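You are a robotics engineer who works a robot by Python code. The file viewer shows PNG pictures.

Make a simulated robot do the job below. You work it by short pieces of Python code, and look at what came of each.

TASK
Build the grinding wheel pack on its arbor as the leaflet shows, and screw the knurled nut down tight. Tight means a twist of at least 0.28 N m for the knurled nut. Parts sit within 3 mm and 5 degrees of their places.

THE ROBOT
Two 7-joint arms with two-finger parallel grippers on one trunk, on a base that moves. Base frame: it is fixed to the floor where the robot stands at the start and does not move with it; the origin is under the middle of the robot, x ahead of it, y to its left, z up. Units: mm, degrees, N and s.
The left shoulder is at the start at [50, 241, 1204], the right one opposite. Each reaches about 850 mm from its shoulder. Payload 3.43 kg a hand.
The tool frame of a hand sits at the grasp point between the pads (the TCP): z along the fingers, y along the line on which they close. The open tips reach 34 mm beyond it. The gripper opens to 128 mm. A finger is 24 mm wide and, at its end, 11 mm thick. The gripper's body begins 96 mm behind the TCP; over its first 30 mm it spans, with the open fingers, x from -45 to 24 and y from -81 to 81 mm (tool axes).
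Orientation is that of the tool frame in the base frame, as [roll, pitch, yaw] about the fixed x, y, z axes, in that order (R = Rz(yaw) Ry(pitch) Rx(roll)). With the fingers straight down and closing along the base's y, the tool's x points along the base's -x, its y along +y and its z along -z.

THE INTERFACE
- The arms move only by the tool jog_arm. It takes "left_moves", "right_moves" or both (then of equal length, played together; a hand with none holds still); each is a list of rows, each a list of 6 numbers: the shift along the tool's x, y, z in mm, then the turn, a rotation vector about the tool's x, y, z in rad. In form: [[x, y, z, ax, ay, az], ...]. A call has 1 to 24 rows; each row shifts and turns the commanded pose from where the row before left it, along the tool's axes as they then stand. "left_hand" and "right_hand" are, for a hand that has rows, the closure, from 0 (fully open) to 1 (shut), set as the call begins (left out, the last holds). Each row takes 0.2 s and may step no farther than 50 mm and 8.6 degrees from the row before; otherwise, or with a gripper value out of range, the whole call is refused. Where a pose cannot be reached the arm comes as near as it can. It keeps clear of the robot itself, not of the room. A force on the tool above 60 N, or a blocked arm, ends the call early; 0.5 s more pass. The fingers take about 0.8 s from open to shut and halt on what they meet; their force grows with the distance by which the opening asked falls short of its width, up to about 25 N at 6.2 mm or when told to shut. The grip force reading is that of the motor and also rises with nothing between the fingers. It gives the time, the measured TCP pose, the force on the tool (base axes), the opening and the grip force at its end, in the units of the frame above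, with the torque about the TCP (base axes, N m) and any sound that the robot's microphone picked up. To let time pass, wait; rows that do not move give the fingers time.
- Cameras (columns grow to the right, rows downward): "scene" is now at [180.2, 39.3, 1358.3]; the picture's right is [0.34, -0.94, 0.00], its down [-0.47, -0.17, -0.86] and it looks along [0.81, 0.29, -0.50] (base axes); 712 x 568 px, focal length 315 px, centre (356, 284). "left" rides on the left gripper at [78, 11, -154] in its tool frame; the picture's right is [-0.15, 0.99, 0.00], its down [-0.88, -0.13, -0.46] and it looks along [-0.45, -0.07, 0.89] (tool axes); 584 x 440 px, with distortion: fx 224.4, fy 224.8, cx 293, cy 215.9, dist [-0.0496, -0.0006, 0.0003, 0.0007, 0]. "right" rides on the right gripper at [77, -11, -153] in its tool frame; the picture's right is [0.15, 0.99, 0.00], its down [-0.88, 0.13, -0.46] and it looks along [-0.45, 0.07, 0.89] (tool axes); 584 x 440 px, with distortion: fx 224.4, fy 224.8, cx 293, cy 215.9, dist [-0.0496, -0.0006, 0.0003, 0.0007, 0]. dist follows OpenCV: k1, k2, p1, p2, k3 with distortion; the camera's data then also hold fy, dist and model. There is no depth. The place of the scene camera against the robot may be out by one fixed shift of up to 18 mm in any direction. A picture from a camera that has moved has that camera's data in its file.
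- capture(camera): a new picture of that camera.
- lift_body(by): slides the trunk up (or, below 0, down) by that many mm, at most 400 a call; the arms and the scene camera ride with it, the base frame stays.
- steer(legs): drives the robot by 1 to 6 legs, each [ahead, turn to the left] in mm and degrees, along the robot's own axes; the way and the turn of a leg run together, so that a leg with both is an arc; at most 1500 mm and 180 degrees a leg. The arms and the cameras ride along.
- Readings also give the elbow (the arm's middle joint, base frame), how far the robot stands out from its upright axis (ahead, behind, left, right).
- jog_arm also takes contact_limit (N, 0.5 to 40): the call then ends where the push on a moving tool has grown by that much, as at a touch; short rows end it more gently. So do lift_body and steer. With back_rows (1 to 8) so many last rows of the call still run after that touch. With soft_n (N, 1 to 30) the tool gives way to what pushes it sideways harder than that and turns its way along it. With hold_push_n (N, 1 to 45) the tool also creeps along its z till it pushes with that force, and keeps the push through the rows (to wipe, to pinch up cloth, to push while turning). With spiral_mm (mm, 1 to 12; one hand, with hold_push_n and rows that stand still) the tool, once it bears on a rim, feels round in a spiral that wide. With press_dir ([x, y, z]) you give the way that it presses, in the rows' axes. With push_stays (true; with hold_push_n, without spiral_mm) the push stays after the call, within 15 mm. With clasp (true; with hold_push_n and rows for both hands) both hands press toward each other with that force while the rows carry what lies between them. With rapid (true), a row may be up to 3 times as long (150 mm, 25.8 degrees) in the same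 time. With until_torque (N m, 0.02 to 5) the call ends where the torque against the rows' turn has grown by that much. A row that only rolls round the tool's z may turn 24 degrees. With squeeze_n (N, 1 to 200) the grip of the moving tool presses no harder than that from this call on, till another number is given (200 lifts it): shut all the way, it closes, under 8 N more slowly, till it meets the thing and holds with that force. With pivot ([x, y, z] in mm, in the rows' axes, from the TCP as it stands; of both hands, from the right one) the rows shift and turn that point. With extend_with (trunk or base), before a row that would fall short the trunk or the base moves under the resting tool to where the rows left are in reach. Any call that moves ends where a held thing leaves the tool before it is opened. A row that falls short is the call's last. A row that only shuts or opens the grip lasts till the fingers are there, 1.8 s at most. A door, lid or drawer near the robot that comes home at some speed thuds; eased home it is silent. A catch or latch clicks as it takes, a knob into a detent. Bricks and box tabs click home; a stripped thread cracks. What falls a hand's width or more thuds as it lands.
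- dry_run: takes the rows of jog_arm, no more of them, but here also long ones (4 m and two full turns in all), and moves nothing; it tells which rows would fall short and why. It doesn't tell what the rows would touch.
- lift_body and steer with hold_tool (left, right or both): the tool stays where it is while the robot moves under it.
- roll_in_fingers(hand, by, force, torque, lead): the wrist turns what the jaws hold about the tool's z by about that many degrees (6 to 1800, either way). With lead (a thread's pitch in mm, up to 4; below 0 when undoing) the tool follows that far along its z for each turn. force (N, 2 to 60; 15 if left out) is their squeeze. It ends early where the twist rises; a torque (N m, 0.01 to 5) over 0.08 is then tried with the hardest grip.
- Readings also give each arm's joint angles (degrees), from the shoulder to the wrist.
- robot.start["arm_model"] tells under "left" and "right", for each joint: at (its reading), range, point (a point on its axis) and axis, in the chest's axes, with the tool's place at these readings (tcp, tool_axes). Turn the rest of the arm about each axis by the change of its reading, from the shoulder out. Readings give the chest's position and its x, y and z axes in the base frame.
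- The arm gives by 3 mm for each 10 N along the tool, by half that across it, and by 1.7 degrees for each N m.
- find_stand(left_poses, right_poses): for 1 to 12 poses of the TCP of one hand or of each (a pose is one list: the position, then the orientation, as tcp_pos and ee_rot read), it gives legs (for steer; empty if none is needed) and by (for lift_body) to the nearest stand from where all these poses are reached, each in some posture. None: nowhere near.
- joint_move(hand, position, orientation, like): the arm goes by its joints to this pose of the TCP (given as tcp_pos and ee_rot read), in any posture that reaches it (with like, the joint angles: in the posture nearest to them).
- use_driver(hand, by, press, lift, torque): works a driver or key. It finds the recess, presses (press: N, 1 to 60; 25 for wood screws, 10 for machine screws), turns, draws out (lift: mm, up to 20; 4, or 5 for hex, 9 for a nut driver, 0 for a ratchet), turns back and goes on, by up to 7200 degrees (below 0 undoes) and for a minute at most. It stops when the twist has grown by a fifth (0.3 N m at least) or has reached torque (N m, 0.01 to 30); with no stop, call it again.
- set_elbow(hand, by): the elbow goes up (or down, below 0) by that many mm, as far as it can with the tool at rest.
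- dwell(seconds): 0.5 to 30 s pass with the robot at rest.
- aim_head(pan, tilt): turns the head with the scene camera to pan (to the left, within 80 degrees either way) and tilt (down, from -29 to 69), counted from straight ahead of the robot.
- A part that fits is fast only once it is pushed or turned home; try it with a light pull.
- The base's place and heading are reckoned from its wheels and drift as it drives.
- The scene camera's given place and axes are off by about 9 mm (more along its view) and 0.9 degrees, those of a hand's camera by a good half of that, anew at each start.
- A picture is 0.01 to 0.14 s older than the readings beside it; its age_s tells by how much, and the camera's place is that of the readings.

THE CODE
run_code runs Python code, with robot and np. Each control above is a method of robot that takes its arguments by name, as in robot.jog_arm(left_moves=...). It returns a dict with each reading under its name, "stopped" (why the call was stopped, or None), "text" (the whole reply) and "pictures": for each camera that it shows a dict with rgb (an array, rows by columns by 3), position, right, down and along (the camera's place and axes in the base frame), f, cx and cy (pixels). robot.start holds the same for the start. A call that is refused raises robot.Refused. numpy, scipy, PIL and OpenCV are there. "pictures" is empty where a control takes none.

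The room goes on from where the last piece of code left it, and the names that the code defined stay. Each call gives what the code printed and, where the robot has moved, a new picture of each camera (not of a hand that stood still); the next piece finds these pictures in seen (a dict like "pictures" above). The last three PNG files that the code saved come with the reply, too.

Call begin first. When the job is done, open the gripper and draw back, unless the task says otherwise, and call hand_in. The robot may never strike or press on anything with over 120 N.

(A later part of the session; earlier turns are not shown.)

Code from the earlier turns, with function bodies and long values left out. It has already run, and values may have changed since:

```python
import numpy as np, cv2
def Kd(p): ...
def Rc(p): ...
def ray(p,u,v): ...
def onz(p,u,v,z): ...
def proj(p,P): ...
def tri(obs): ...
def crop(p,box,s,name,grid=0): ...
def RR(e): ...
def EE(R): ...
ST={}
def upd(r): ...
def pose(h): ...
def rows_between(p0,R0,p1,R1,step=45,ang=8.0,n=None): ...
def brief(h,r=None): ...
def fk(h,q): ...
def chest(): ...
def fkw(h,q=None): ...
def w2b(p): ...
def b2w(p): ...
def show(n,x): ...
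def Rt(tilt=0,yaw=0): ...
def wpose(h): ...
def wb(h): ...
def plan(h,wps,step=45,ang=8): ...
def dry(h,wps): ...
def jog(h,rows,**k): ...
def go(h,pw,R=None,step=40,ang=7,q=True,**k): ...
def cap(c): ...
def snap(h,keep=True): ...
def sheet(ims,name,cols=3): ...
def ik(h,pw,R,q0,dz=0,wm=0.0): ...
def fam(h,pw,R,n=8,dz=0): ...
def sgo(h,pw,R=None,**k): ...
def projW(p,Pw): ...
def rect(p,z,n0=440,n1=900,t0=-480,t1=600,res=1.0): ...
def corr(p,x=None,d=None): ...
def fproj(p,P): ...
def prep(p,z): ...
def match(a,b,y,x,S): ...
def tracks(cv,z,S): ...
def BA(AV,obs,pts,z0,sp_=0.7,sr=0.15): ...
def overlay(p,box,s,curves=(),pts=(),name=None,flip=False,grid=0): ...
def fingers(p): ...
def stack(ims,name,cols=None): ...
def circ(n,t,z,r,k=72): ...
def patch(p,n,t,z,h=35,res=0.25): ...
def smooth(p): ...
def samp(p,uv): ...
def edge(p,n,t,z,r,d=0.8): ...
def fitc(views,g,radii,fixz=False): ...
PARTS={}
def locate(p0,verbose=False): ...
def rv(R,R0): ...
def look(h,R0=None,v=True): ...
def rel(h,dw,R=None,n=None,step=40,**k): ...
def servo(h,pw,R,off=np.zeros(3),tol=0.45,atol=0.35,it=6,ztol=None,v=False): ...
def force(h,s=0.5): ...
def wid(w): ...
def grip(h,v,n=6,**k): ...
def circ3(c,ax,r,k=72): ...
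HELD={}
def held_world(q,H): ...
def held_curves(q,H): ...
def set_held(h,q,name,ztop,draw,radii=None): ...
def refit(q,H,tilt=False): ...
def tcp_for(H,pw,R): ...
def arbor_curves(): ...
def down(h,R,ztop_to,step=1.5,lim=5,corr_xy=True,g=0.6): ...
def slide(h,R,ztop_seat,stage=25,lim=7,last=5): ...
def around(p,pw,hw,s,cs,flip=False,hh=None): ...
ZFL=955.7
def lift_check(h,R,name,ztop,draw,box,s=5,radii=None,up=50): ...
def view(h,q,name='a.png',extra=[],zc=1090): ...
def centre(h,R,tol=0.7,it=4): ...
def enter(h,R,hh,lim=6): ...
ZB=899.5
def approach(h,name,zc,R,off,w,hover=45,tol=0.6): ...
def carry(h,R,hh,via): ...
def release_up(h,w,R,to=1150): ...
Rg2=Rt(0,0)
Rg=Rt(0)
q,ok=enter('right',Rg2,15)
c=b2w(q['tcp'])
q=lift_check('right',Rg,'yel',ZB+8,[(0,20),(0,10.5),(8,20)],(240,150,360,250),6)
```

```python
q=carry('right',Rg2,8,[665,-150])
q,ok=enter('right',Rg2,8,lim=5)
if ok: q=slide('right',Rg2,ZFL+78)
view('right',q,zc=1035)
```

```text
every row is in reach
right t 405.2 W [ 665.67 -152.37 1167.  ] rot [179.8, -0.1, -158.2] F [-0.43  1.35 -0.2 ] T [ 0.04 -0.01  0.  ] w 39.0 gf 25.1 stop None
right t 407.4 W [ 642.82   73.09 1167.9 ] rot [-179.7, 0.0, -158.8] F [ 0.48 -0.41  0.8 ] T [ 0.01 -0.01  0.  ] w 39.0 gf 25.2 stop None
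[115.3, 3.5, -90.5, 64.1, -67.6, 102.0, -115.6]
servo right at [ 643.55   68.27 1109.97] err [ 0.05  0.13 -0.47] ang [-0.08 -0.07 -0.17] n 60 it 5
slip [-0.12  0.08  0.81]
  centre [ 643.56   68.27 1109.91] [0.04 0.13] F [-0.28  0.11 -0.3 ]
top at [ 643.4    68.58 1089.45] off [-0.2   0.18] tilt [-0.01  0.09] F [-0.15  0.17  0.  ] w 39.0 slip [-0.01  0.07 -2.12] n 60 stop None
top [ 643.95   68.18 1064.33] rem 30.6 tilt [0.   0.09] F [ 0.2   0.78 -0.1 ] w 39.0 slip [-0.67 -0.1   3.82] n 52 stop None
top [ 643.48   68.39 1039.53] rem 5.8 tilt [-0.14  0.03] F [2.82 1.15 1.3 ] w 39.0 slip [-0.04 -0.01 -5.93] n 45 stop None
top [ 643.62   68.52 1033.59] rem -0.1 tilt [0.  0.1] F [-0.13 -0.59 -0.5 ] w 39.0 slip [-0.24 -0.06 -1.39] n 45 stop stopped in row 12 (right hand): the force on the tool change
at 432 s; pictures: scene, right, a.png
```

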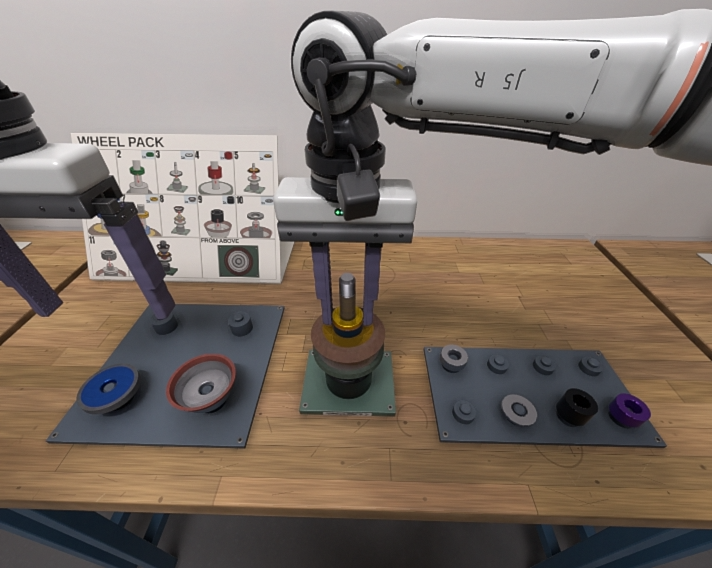

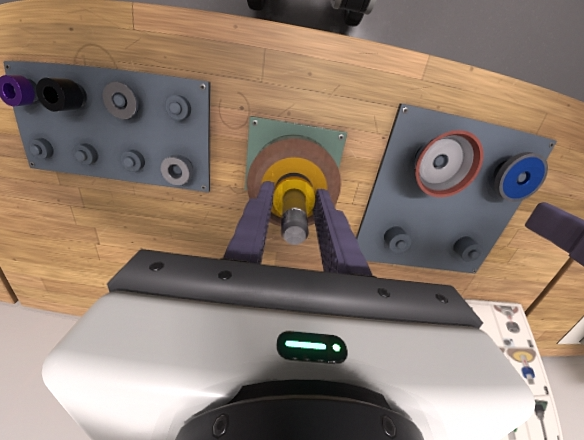

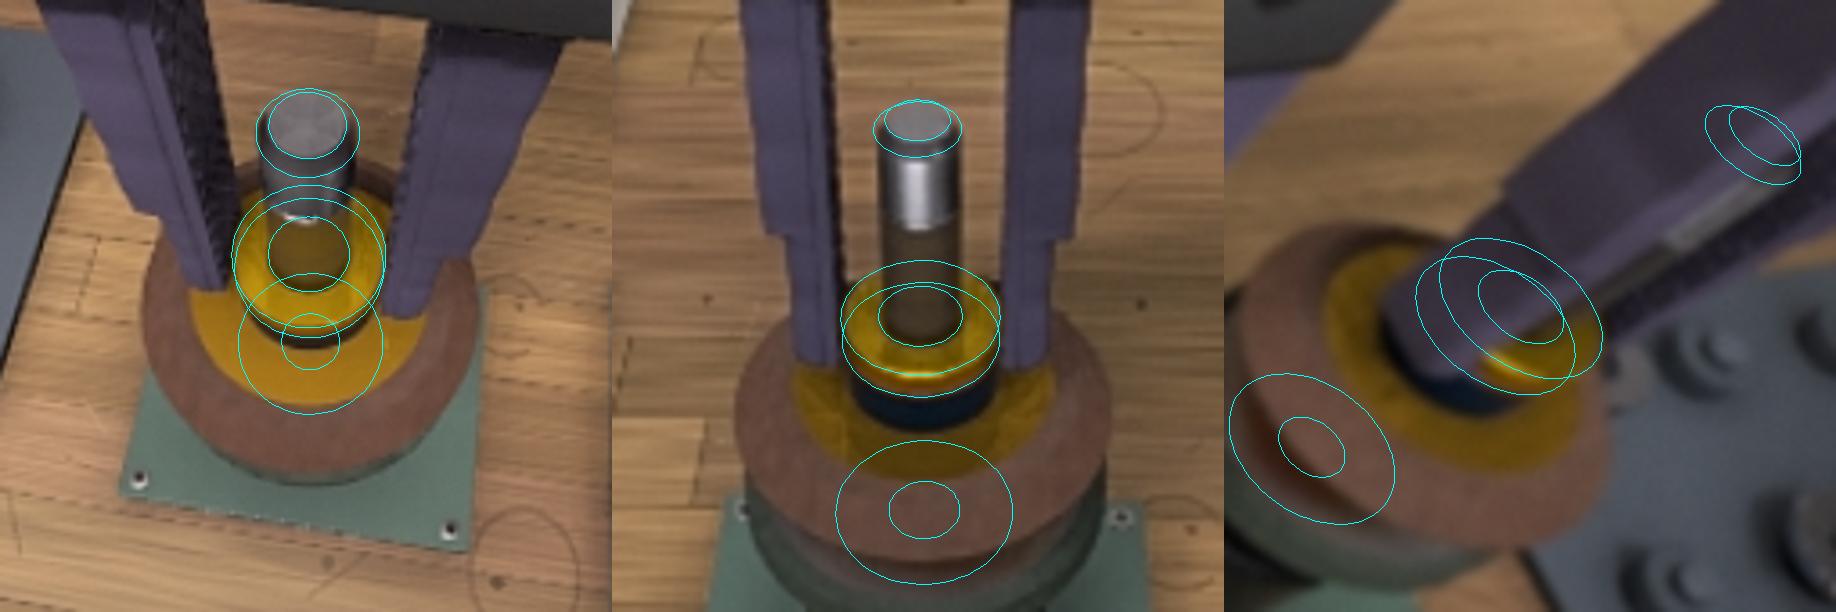

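```python
release_up('right',60,Rg2,1160)
go('right',[600,-215,1150],Rt(0)); go('right',[591,-215,1075],Rt(0))
PARTS['cupfloor'][:2]=[602.2,268.3]
q=approach('left','cupfloor',930.0,Rg,[0,0,34],110,hover=40,tol=0.5)
g=PARTS['cupfloor']; overlay(q,(180,130,410,270),5,fingers(q)+[circ(g[0],g[1],923.3,31),circ(g[0],g[1],943.5,45),circ(g[0],g[1],923.3,10.5)],flip=True,name='a.png')
```

```text
right t 433.6 W [ 642.75   68.28 1061.1 ] rot [179.9, 0.0, -158.3] F [-0.24 -0.34  0.2 ] T [ 0.04  0.01 -0.04] w 59.9 gf 0.1 stop None
right t 436.1 W [ 642.3    68.24 1161.2 ] rot [179.9, 0.0, -158.3] F [-0.39 -0.17 -0.6 ] T [-0.01  0.    0.  ] w 59.9 gf 0.0 stop None
right t 438.2 W [ 601.3  -213.21 1150.2 ] rot [179.7, 0.1, -158.3] F [0.13 0.59 0.  ] T [-0.04 -0.   -0.01] w 59.9 gf 0.0 stop None
right t 439.1 W [ 589.15 -217.03 1074.8 ] rot [-179.6, 0.1, -158.7] F [-0.34  0.78 -0.1 ] T [-0.01 -0.02 -0.01] w 59.9 gf 0.1 stop None
left t 440.2 W [ 600.33  266.74 1036.3 ] rot [179.7, -0.2, -158.4] F [0.54 0.   0.2 ] T [-0.02  0.01  0.01] w 109.4 gf 0.1 stop None
servo left at [601.42 268.35 970.72] err [ 0.78 -0.05 -0.72] ang [-0.15 -0.11 -0.09] n 20 it 1
left t 444.6 W [604.5  268.32 968.4 ] rot [179.9, -0.2, -158.4] F [-0.5  -0.45 -0.4 ] T [-0.02  0.01 -0.02] w 109.4 gf 0.1 stop None
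servo left at [602.52 268.04 930.64] err [-0.32  0.26 -0.64] ang [-0.14 -0.05 -0.09] n 17 it 2
at 447 s; pictures: scene, right, left, a.png
```

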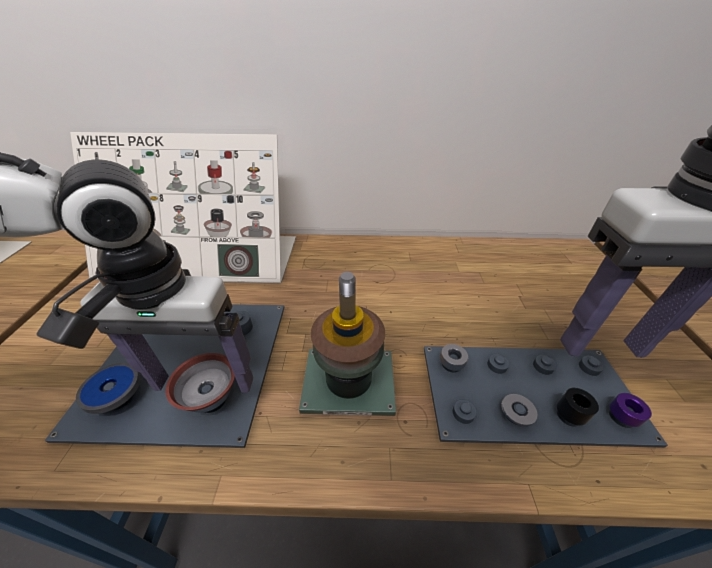

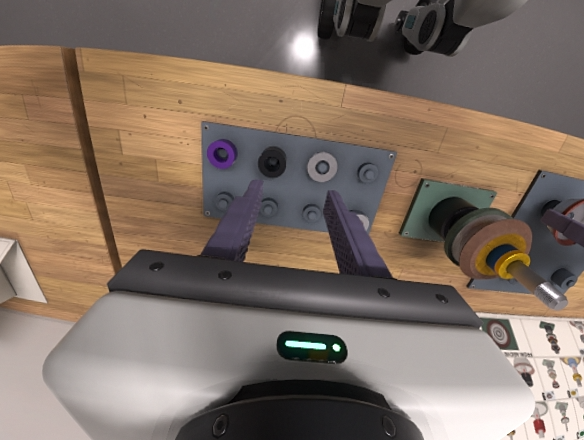

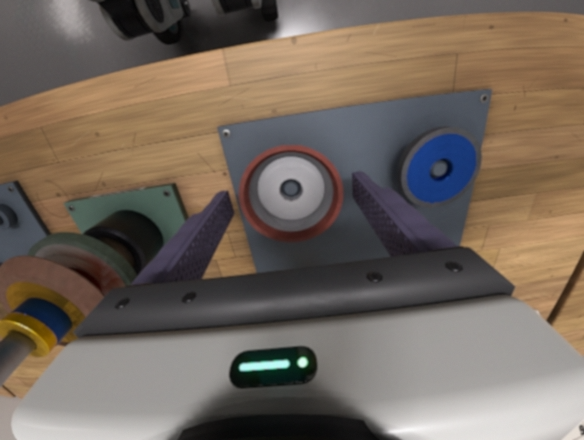

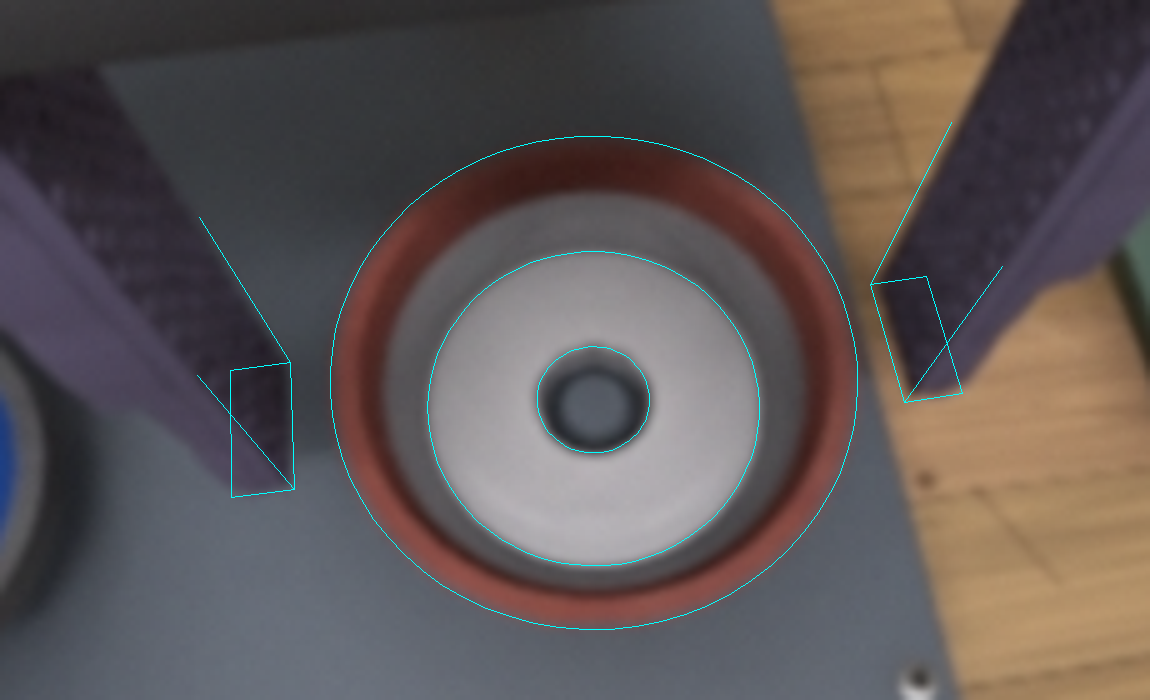

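```python
q=lift_check('left',Rg,'cupfloor',923.2,[(0,31),(0,10.5),(-20,45)],(210,125,380,255),up=30)
sl=refit(q,HELD['left']); assert np.abs(sl).max()<1 and ST['left_grip_width']>85
q=carry('left',Rg2,10,[620,260]); view('left',q,'b.png',zc=1105)
```

```text
left t 449.0 W [603.05 268.46 965.2 ] rot [179.9, -0.2, -158.4] F [-0.75  0.83 -0.6 ] T [-0.   -0.01 -0.02] w 88.0 gf 24.6 stop None
[-0.26 -0.11  0.4 ]
  look left n 17 true [602.53 267.97 964.64] read [603.05 268.46 965.2 ] ('rot', array([0.17, 0.04, 0.08]), array([0.1, 0.2, 0.1]))
fit on pedestal [601.97 267.82 924.45  30.97  10.5 ] was [602.2  268.3  923.04  31.17  10.39]
top in tool [ 0.53 -0.26 41.44]
left t 451.9 W [603.81 269.02 978.4 ] rot [179.9, -0.1, -158.4] F [ 1.   -0.18 -0.9 ] T [-0.01 -0.02  0.02] w 88.0 gf 24.8 stop None
left t 452.9 W [ 602.42  268.49 1006.2 ] rot [179.9, -0.2, -158.4] F [ 0.65  0.28 -1.9 ] T [-0.01  0.    0.02] w 88.0 gf 25.0 stop None
  look left n 20 true [ 602.    268.57 1006.66] read [ 602.42  268.49 1006.2 ] ('rot', array([0.14, 0.08, 0.08]), array([0.1, 0.2, 0.1]))
slip [ 0.07 -0.  ] [ 0.05 -0.   -0.99]
every row is in reach
left t 455.3 W [ 618.62  259.42 1184.  ] rot [179.9, 0.4, -158.4] F [ 0.18  0.47 -1.9 ] T [ 0.01  0.01 -0.01] w 88.0 gf 24.7 stop None
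left t 457.1 W [ 643.85   67.53 1185.2 ] rot [-179.8, 0.2, -158.4] F [ 0.1  -0.58 -2.  ] T [ 0.04 -0.01 -0.01] w 88.0 gf 24.8 stop None
[127.3, 4.5, -107.7, 65.2, 129.2, -94.0, 55.1]
servo left at [ 643.74   68.69 1110.66] err [-0.14 -0.29  0.84] ang [-0.31  0.19 -0.04] n 43 it 2
slip [-0.07  0.04 -0.2 ]
at 461 s; pictures: scene, left, a.png, b.png
```

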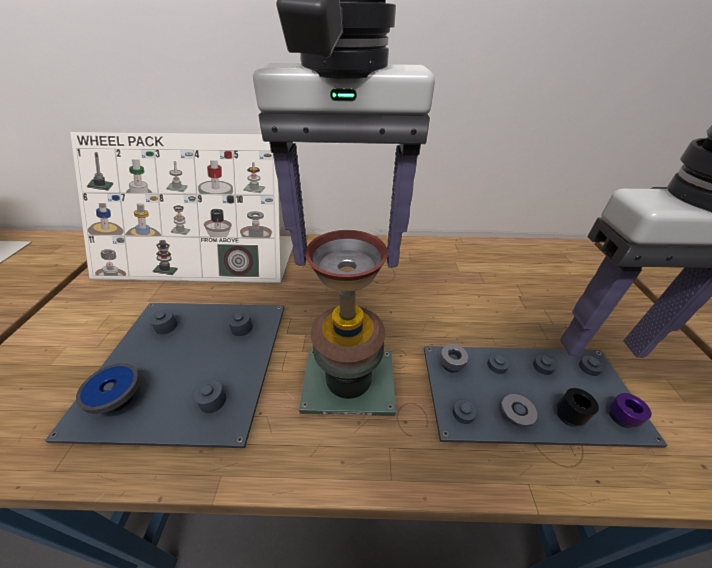

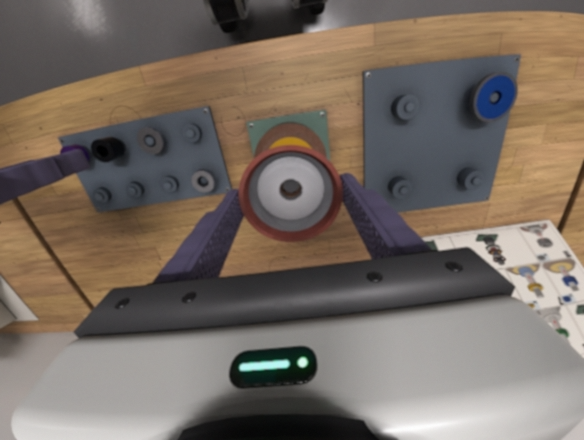

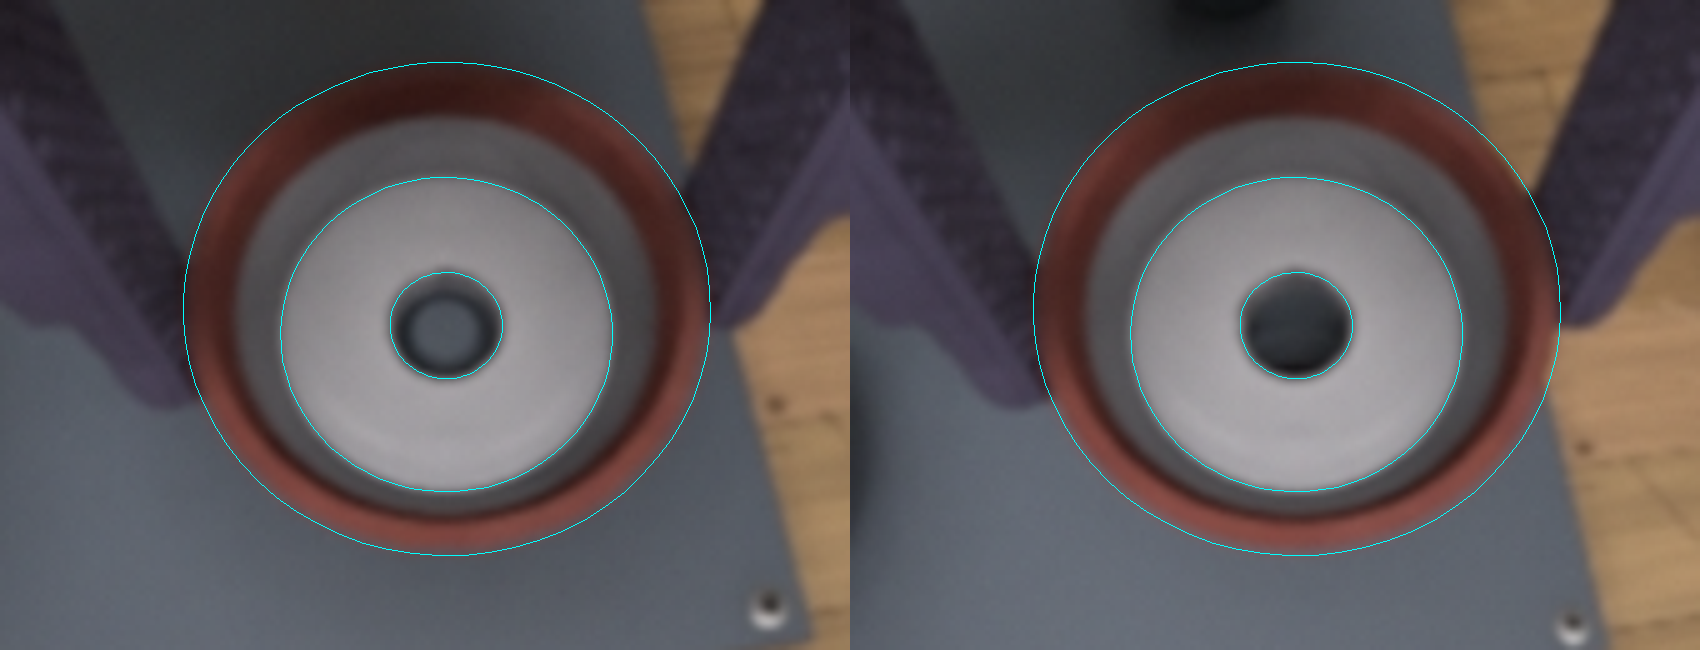

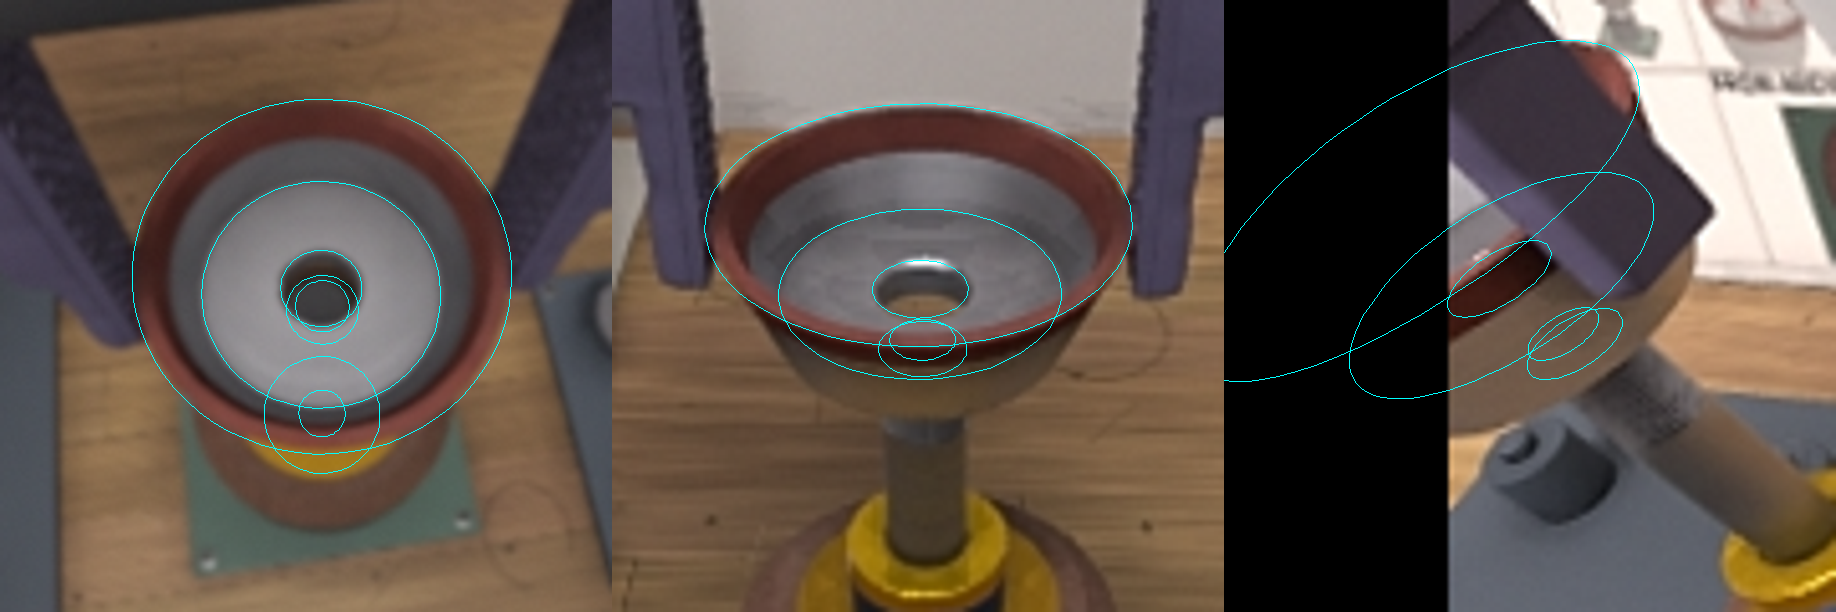

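```python
q,ok=enter('left',Rg2,10,lim=5)
if ok: q=slide('left',Rg2,ZFL+88,stage=22)
view('left',q,zc=1050)
```

```text
centre [ 643.82   68.74 1110.62] [-0.22 -0.34] F [ 0.08 -0.35 -1.5 ]
top at [ 643.64   68.44 1091.66] off [0.04 0.04] tilt [-0.19 -0.14] F [ 0.28  0.43 -1.5 ] w 88.0 slip [ 0.24  0.   -2.14] n 48 stop None
top [ 643.18   68.37 1070.63] rem 26.9 tilt [-0.4  -0.32] F [ 2.03  2.42 -1.8 ] w 88.0 slip [ 0.05  0.01 -1.23] n 48 stop None
top [ 643.72   68.58 1048.94] rem 5.2 tilt [-0.19 -0.13] F [ 0.19 -0.61 -1.6 ] w 88.0 slip [ 0.21  0.06 -2.1 ] n 42 stop None
top [ 643.88   68.05 1043.64] rem -0.1 tilt [-0.23 -0.13] F [ 0.48  0.13 -0.4 ] w 88.0 slip [-0.06 -0.03 -1.6 ] n 42 stop stopped in row 11 (left hand): the force on the tool changed
at 479 s; pictures: scene, left, a.png
```

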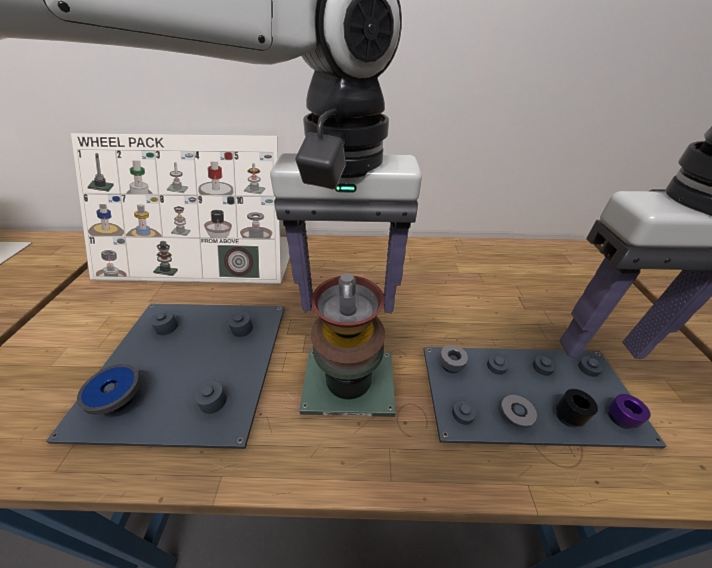

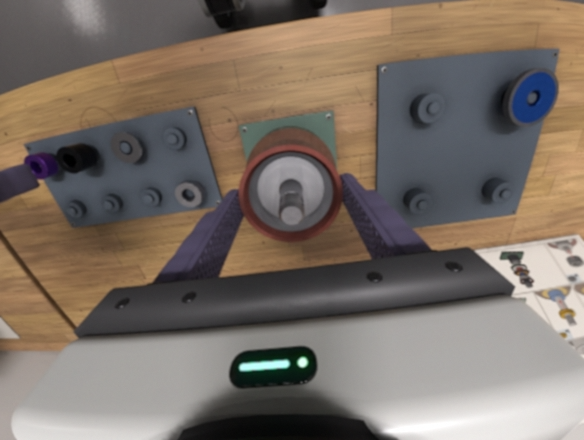

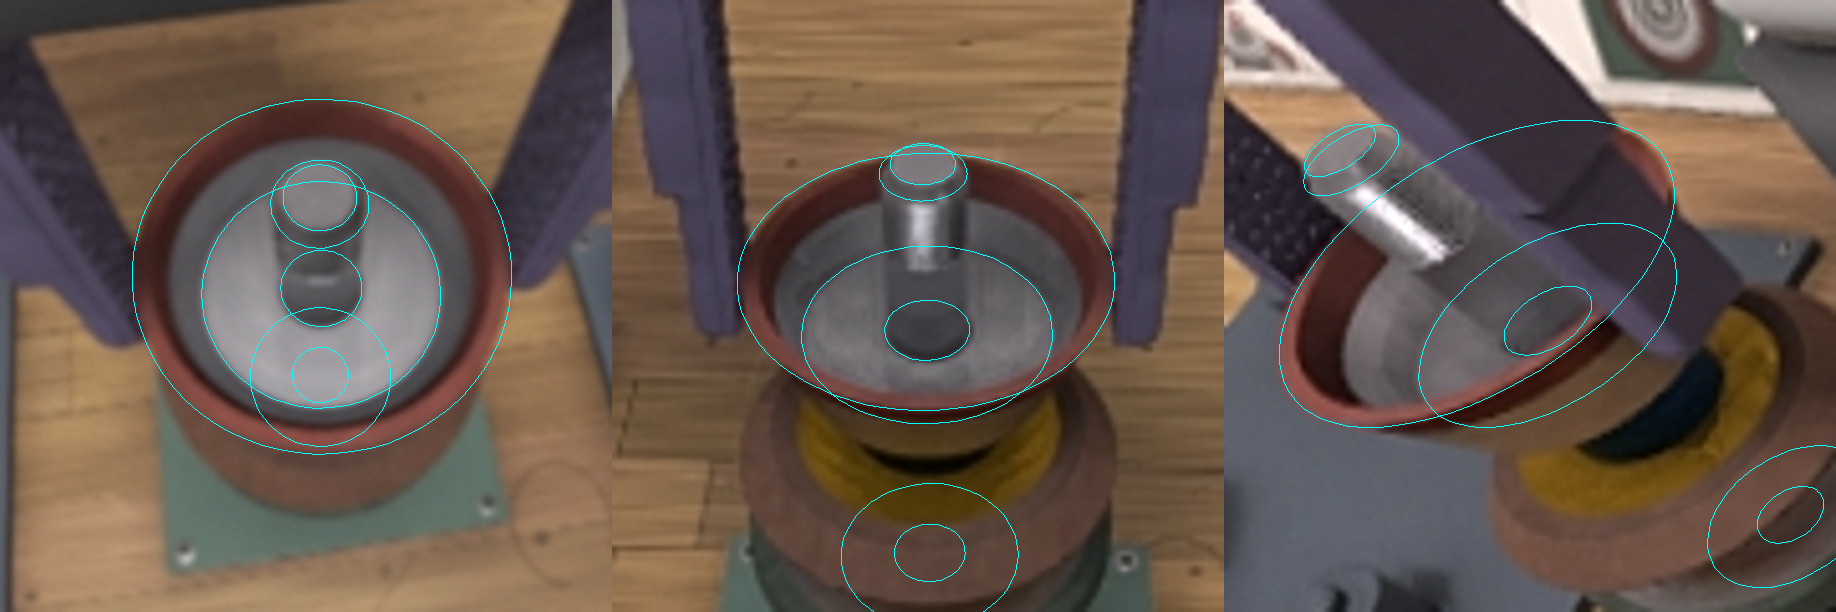

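```python
release_up('left',112,Rg2,1160)
go('left',[620,340,1150],Rt(0)); go('left',[610,340,1100],Rt(0))
q=approach('right','blk',ZB+18,Rg,[0,0,34],56,hover=35)
c=b2w(q['tcp']); assert np.abs(c[:2]-PARTS['blk'][:2]).max()<1.2 and abs(c[2]-34-ZB-18)<1.5
q=lift_check('right',Rg,'blk',ZB+30,[(0,20),(0,10.5),(30,20)],(240,145,360,245),6)
```

```text
left t 480.6 W [ 643.86   68.38 1085.1 ] rot [179.7, 0.2, -158.5] F [-0.04  0.98 -0.6 ] T [-0.02 -0.01  0.01] w 112.3 gf 0.1 stop None
left t 482.7 W [ 643.06   68.8  1161.3 ] rot [179.8, 0.3, -158.5] F [-0.72 -1.01 -0.5 ] T [0.03 0.01 0.02] w 112.3 gf 0.2 stop None
left t 484.6 W [ 623.21  340.38 1145.3 ] rot [-179.5, 0.0, -158.7] F [-0.16 -0.69  0.6 ] T [-0.02  0.01 -0.04] w 112.3 gf 0.0 stop None
left t 485.5 W [ 606.64  338.95 1100.3 ] rot [179.7, 0.0, -158.6] F [0.03 0.63 0.  ] T [ 0.04  0.01 -0.04] w 112.3 gf 0.1 stop None
right t 486.4 W [ 590.46 -250.54 1024.4 ] rot [179.9, 0.0, -158.8] F [-0.04  0.45  0.1 ] T [ 0.02  0.   -0.01] w 56.1 gf 0.1 stop None
servo right at [ 591.67 -249.02  951.9 ] err [-0.66  0.05  0.6 ] ang [-0.1  -0.11 -0.15] n 23 it 2
right t 491.5 W [ 589.87 -247.94  951.8 ] rot [180.0, -0.1, -158.3] F [ 0.76  0.02 -0.2 ] T [-0.01  0.04  0.02] w 56.1 gf 0.1 stop None
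servo right at [ 590.7  -249.21  917.86] err [ 0.32  0.24 -0.36] ang [-0.12 -0.1  -0.17] n 24 it 1
right t 494.7 W [ 590.4  -249.33  951.5 ] rot [180.0, 0.0, -158.4] F [ 0.41 -0.59 -0.2 ] T [0.   0.01 0.03] w 39.3 gf 25.0 stop None
[ 0.67  0.6  -0.4 ]
  look right n 23 true [ 590.74 -249.21  951.84] read [ 590.4  -249.33  951.5 ] ('rot', array([0.08, 0.09, 0.16]), array([0. , 0. , 0.1]))
fit on pedestal [ 590.76 -249.35  930.59   20.02   10.68] was [ 591.01 -248.98  929.55   19.9    10.69]
top in tool [-0.06 -0.17 22.34]
right t 497.6 W [ 590.94 -249.87  967.2 ] rot [180.0, 0.0, -158.3] F [-0.09  0.04 -0.9 ] T [-0.01 -0.02 -0.01] w 39.3 gf 25.2 stop None
right t 498.7 W [ 591.59 -249.05 1016.2 ] rot [180.0, 0.0, -158.4] F [ 0.22  0.02 -1.3 ] T [ 0.   -0.02 -0.01] w 39.3 gf 25.2 stop None
  look right n 27 true [ 591.17 -249.35 1016.49] read [ 591.59 -249.05 1016.2 ] ('rot', array([0.06, 0.15, 0.16]), array([0. , 0. , 0.1]))
slip [ 0.27 -0.03] [ 0.27 -0.03  0.73]
at 499 s; pictures: scene, right, left, a.png
```

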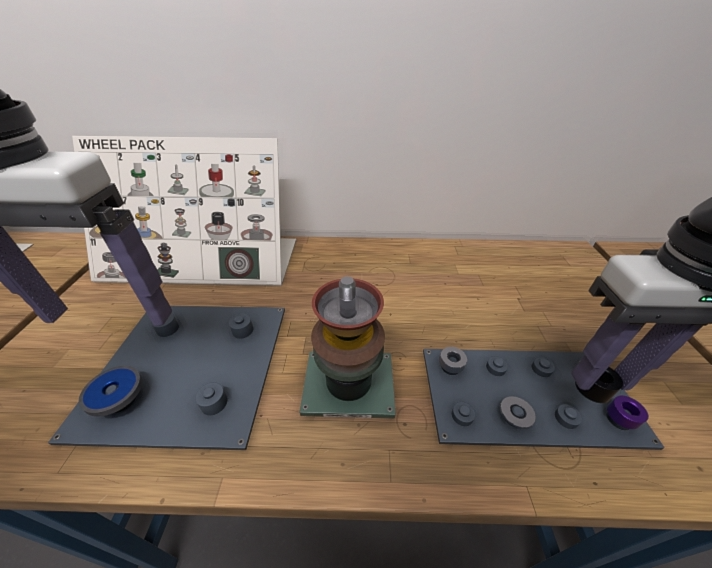

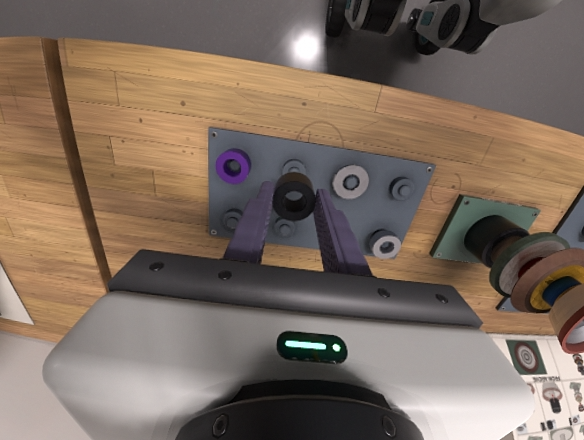

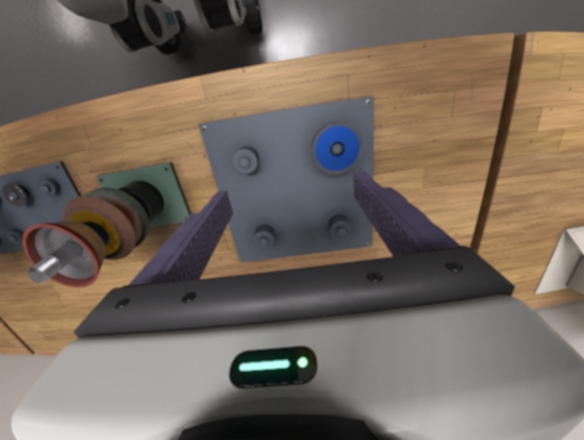

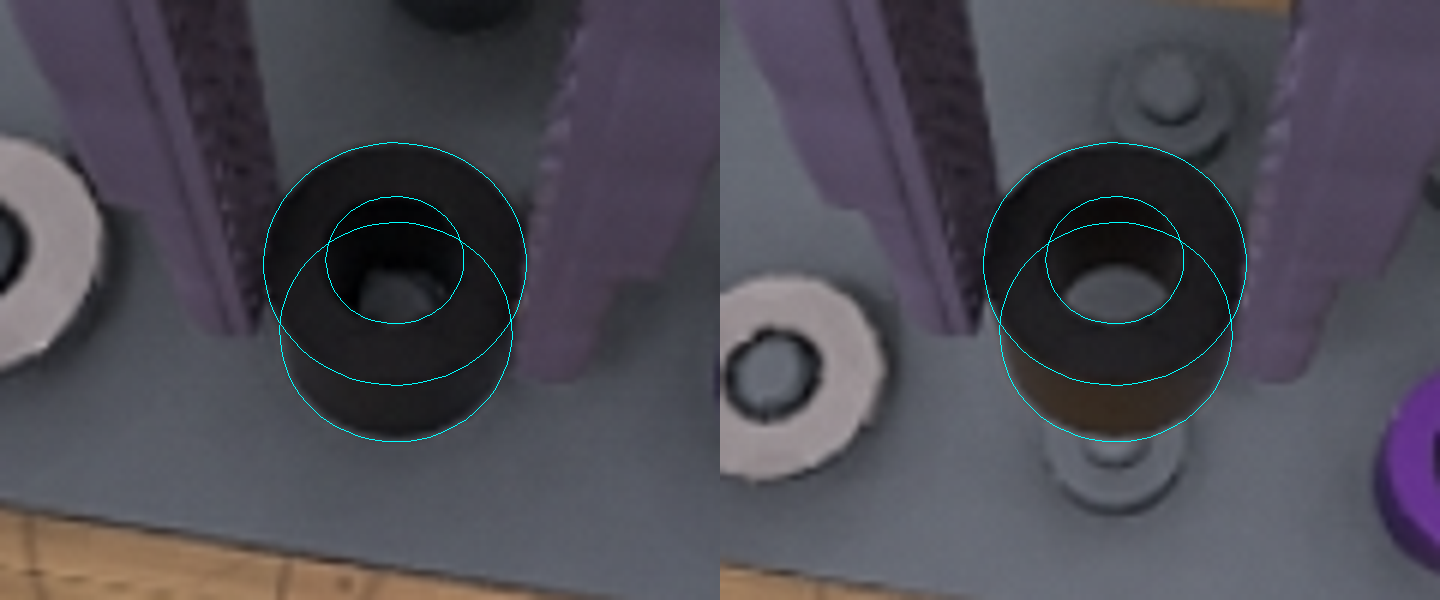

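```python
q=carry('right',Rg2,30,[610,-200])
q,ok=enter('right',Rg2,30,lim=5)
if ok: q=slide('right',Rg2,ZFL+118,stage=18)
view('right',q,zc=1065)
```

```text
every row is in reach
right t 501.1 W [ 608.82 -199.84 1184.  ] rot [180.0, -0.1, -158.3] F [ 1.26 -0.07 -0.5 ] T [ 0.01  0.01 -0.01] w 39.3 gf 24.8 stop None
right t 503.5 W [ 643.79   67.66 1182.7 ] rot [-179.8, 0.2, -158.4] F [ 0.69  0.37 -0.1 ] T [ 0.02 -0.01  0.01] w 39.3 gf 24.8 stop None
[118.5, 3.6, -93.5, 63.0, -64.0, 101.3, -117.8]
servo right at [ 643.51   68.44 1131.17] err [ 0.09 -0.04  0.33] ang [ 0.12  0.17 -0.17] n 61 it 2
slip [ 0.18 -0.05  0.85]
  centre [ 643.44   68.45 1131.22] [ 0.16 -0.05] F [ 0.19 -0.07 -0.4 ]
top at [ 643.75   68.3  1110.83] off [ 0.15 -0.1 ] tilt [-0.22  0.18] F [-0.19  0.07 -0.7 ] w 39.3 slip [ 0.27 -0.02 -0.45] n 59 stop None
top [ 643.76   68.55 1092.53] rem 18.8 tilt [-0.25  0.18] F [ 0.19 -0.61 -1.1 ] w 39.3 slip [-0.36 -0.53  4.19] n 59 stop None
top [ 643.58   68.16 1079.  ] rem 5.3 tilt [-0.22  0.  ] F [ 0.08  3.19 -0.1 ] w 39.3 slip [ 0.5  -0.04  1.81] n 55 stop None
top [ 643.49   68.37 1073.61] rem -0.1 tilt [-0.25  0.22] F [ 0.32 -0.02  1.6 ] w 39.3 slip [ 0.43 -0.06  0.9 ] n 51 stop stopped in row 11 (right hand): the force on the tool change
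at 523 s; pictures: scene, right, a.png
```

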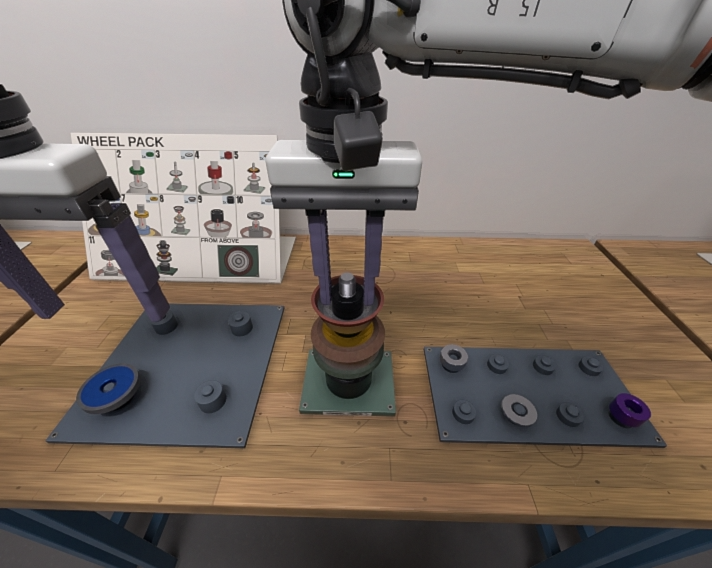

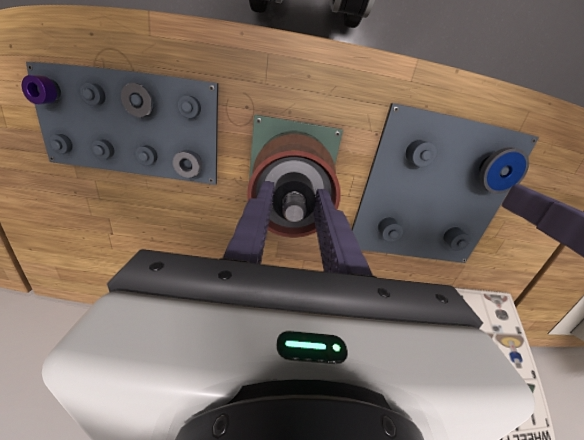

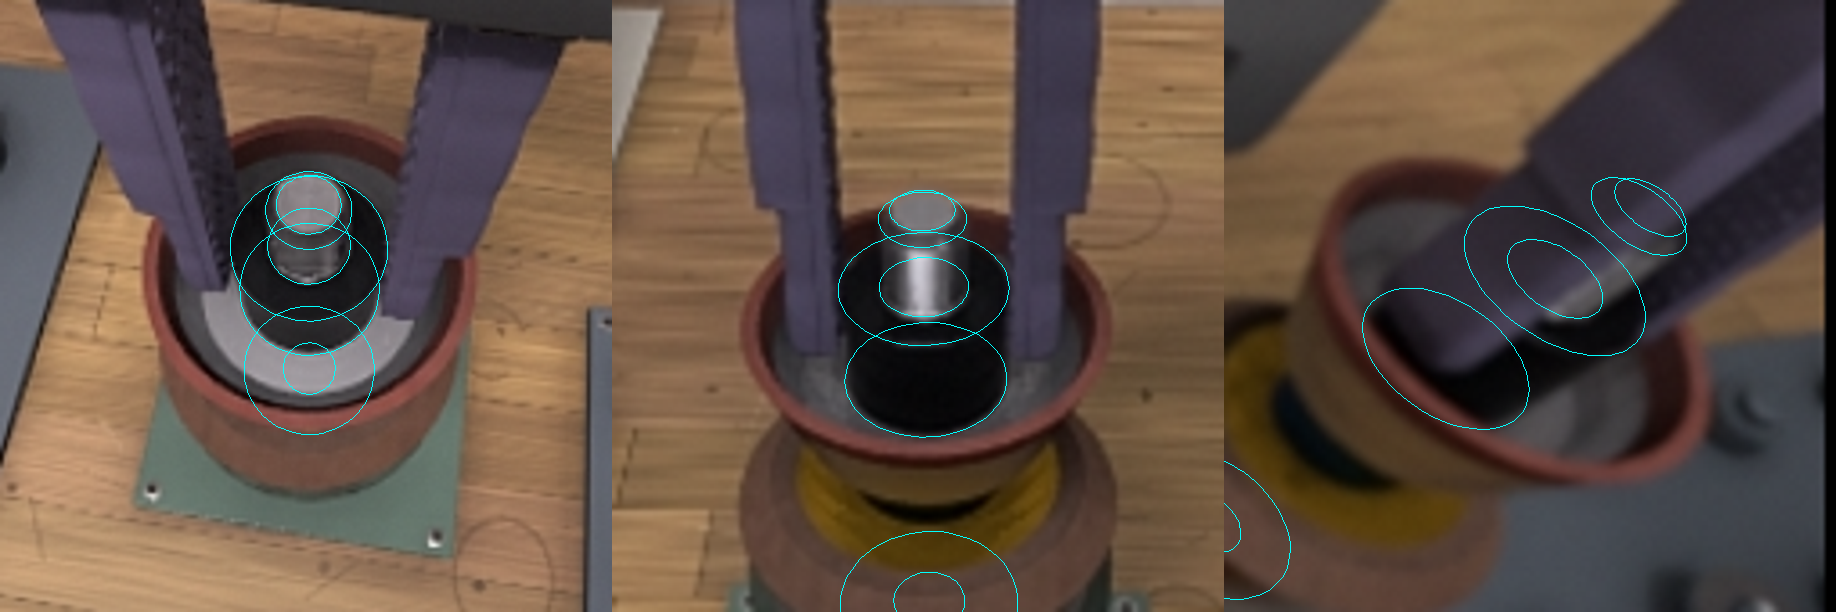

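```python
release_up('right',47,Rg2,1160)
go('right',[595,-174,1150],Rt(0))
q=approach('right','was',ZB-3.5,Rg,[0,0,34],60,hover=45)
c=b2w(q['tcp']); assert np.abs(c[:2]-PARTS['was'][:2]).max()<1.2 and abs(c[2]-34-ZB+3.5)<1.2
q=lift_check('right',Rg,'was',ZB+5,[(0,23),(0,10.7),(5,23)],(240,145,360,245),6)
```

```text
right t 524.6 W [ 643.01   68.4  1095.4 ] rot [-179.9, 0.3, -158.3] F [ 0.09 -0.04  0.4 ] T [ 0.01 -0.01 -0.03] w 47.2 gf 0.1 stop None
right t 526.8 W [ 642.36   64.57 1161.1 ] rot [-179.9, 0.3, -158.3] F [-0.48  0.41  0.4 ] T [-0.03  0.01  0.  ] w 47.2 gf 0.0 stop None
right t 528.6 W [ 591.48 -171.83 1144.2 ] rot [179.9, 0.2, -158.7] F [-1.04 -0.45  0.3 ] T [ 0.01 -0.02  0.03] w 47.2 gf 0.1 stop None
right t 529.8 W [ 592.83 -173.87 1015.6 ] rot [-179.9, -0.3, -158.2] F [0.09 1.04 0.1 ] T [-0.04  0.01 -0.02] w 60.5 gf 0.0 stop None
servo right at [ 590.85 -174.36  942.7 ] err [ 0.45  0.3  -1.7 ] ang [ 0.09  0.16 -0.09] n 24 it 1
right t 534.4 W [ 592.53 -173.54  933.9 ] rot [-180.0, 0.3, -158.4] F [ 0.99 -0.5   0.6 ] T [ 0.01 -0.    0.  ] w 60.5 gf 0.0 stop None
servo right at [ 590.99 -173.96  896.14] err [ 0.3  -0.1  -0.14] ang [ 0.09  0.05 -0.09] n 20 it 2
right t 538.8 W [ 591.49 -174.53  930.3 ] rot [-180.0, 0.2, -158.5] F [-0.28 -0.43  0.9 ] T [0.02 0.01 0.01] w 45.0 gf 25.4 stop None
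[ 1.19  0.28 -0.4 ]
  look right n 21 true [ 591.51 -173.98  930.25] read [ 591.49 -174.53  930.3 ] ('rot', array([-0.03, -0.06,  0.08]), array([-0. , -0.2, -0. ]))
fit on pedestal [ 590.91 -174.18  905.18   22.74   10.9 ] was [ 591.29 -174.06  904.49   22.79   10.89]
top in tool [ 0.62 -0.18 25.75]
right t 541.9 W [ 591.77 -174.1   946.1 ] rot [-179.9, 0.3, -158.4] F [-0.22 -0.56  0.  ] T [-0.02 -0.01  0.02] w 45.0 gf 25.5 stop None
right t 543.0 W [ 590.67 -173.88  994.3 ] rot [-179.9, 0.3, -158.4] F [-0.09  0.04 -1.6 ] T [0.02 0.03 0.01] w 45.0 gf 25.2 stop None
  look right n 25 true [ 590.63 -173.37  993.37] read [ 590.67 -173.88  994.3 ] ('rot', array([-0.09, -0.13,  0.05]), array([-0.1, -0.3,  0.1]))
slip [ 0.05 -0.07] [ 0.02 -0.06 -1.11]
at 544 s; pictures: scene, right, a.png
```

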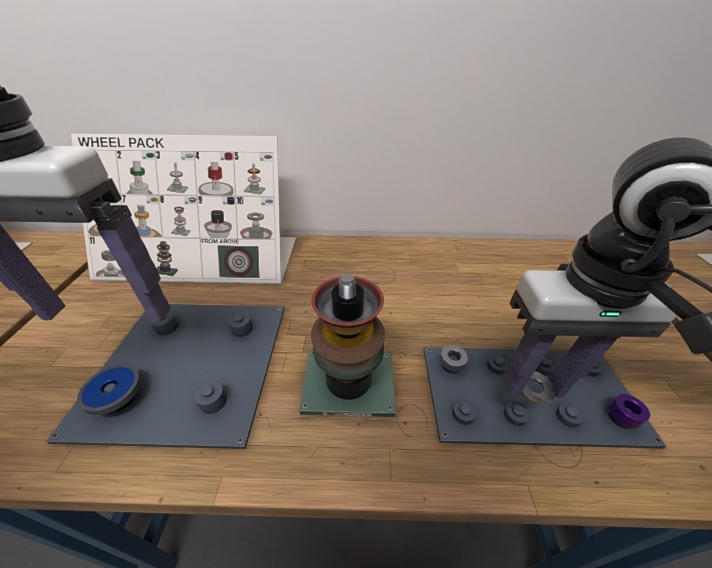

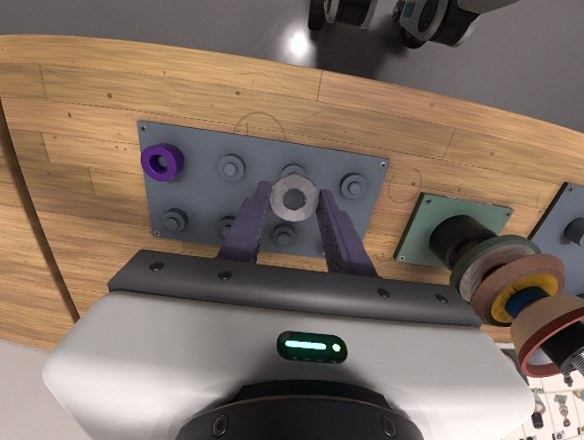

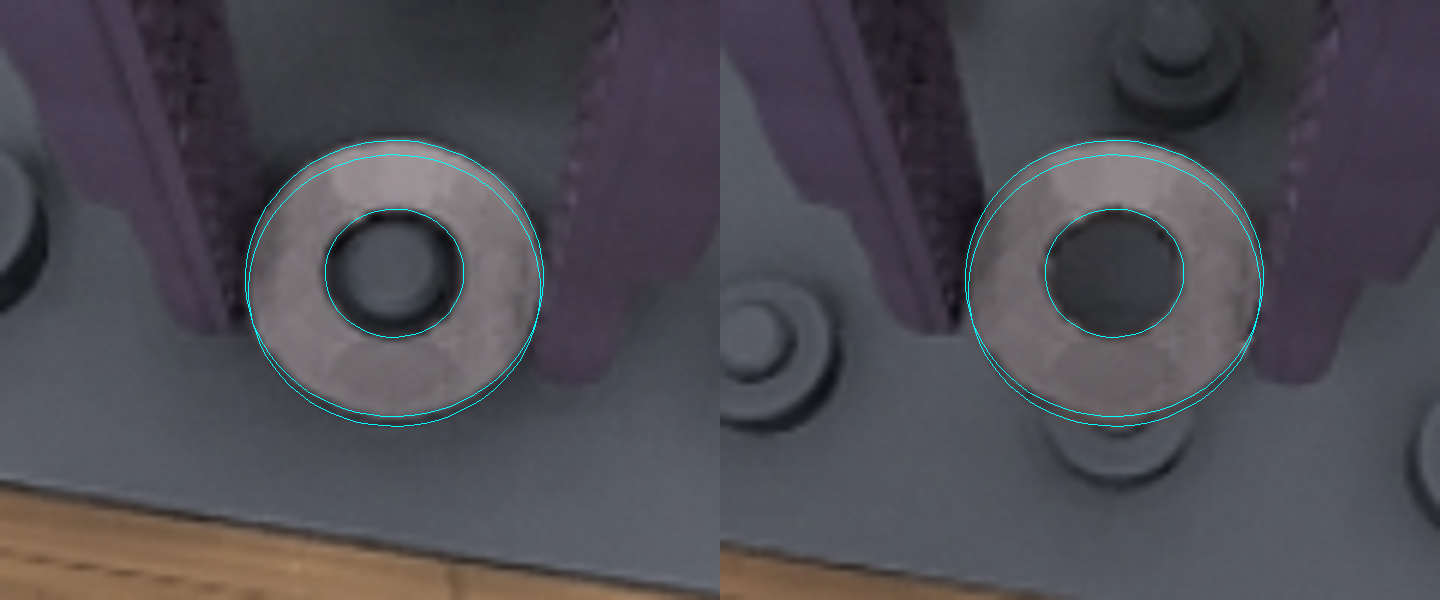

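```python
q=carry('right',Rg2,5,[600,-170])
q,ok=enter('right',Rg2,5,lim=5)
if ok: q=slide('right',Rg2,ZFL+123,stage=18)
view('right',q,zc=1075)
```

```text
every row is in reach
right t 545.5 W [ 600.57 -173.05 1161.  ] rot [-179.9, -0.2, -158.5] F [ 0.43 -0.28 -0.2 ] T [-0.02 -0.   -0.01] w 45.0 gf 24.7 stop None
right t 547.7 W [ 647.34   71.74 1162.8 ] rot [179.8, 0.0, -158.5] F [-0.65 -0.28 -0.3 ] T [ 0.    0.   -0.01] w 45.0 gf 24.8 stop None
[116.5, 3.6, -94.0, 64.0, -65.0, 99.2, -117.1]
servo right at [ 643.25   68.08 1107.01] err [ 0.35  0.32 -0.51] ang [ 0.17 -0.09 -0.  ] n 62 it 2
slip [-0.27  0.2  -2.06]
  centre [ 643.34   68.   1107.07] [0.26 0.4 ] F [ 0.28 -0.11 -0.5 ]
top at [ 643.43   68.53 1087.9 ] off [-0.17  0.13] tilt [0.14 0.13] F [1.92 1.61 0.  ] w 45.0 slip [-0.44  0.12 -5.08] n 62 stop None
top [ 643.58   68.56 1083.27] rem 4.6 tilt [0.13 0.12] F [-0.    0.54  0.2 ] w 45.0 slip [-0.73  0.19 -5.94] n 60 stop None
top [ 643.44   68.54 1078.47] rem -0.2 tilt [0.03 0.07] F [1.39 0.53 0.5 ] w 45.0 slip [-0.75  0.16 -5.9 ] n 57 stop stopped in row 9 (right hand): the force on the tool changed
at 564 s; pictures: scene, right, a.png
```

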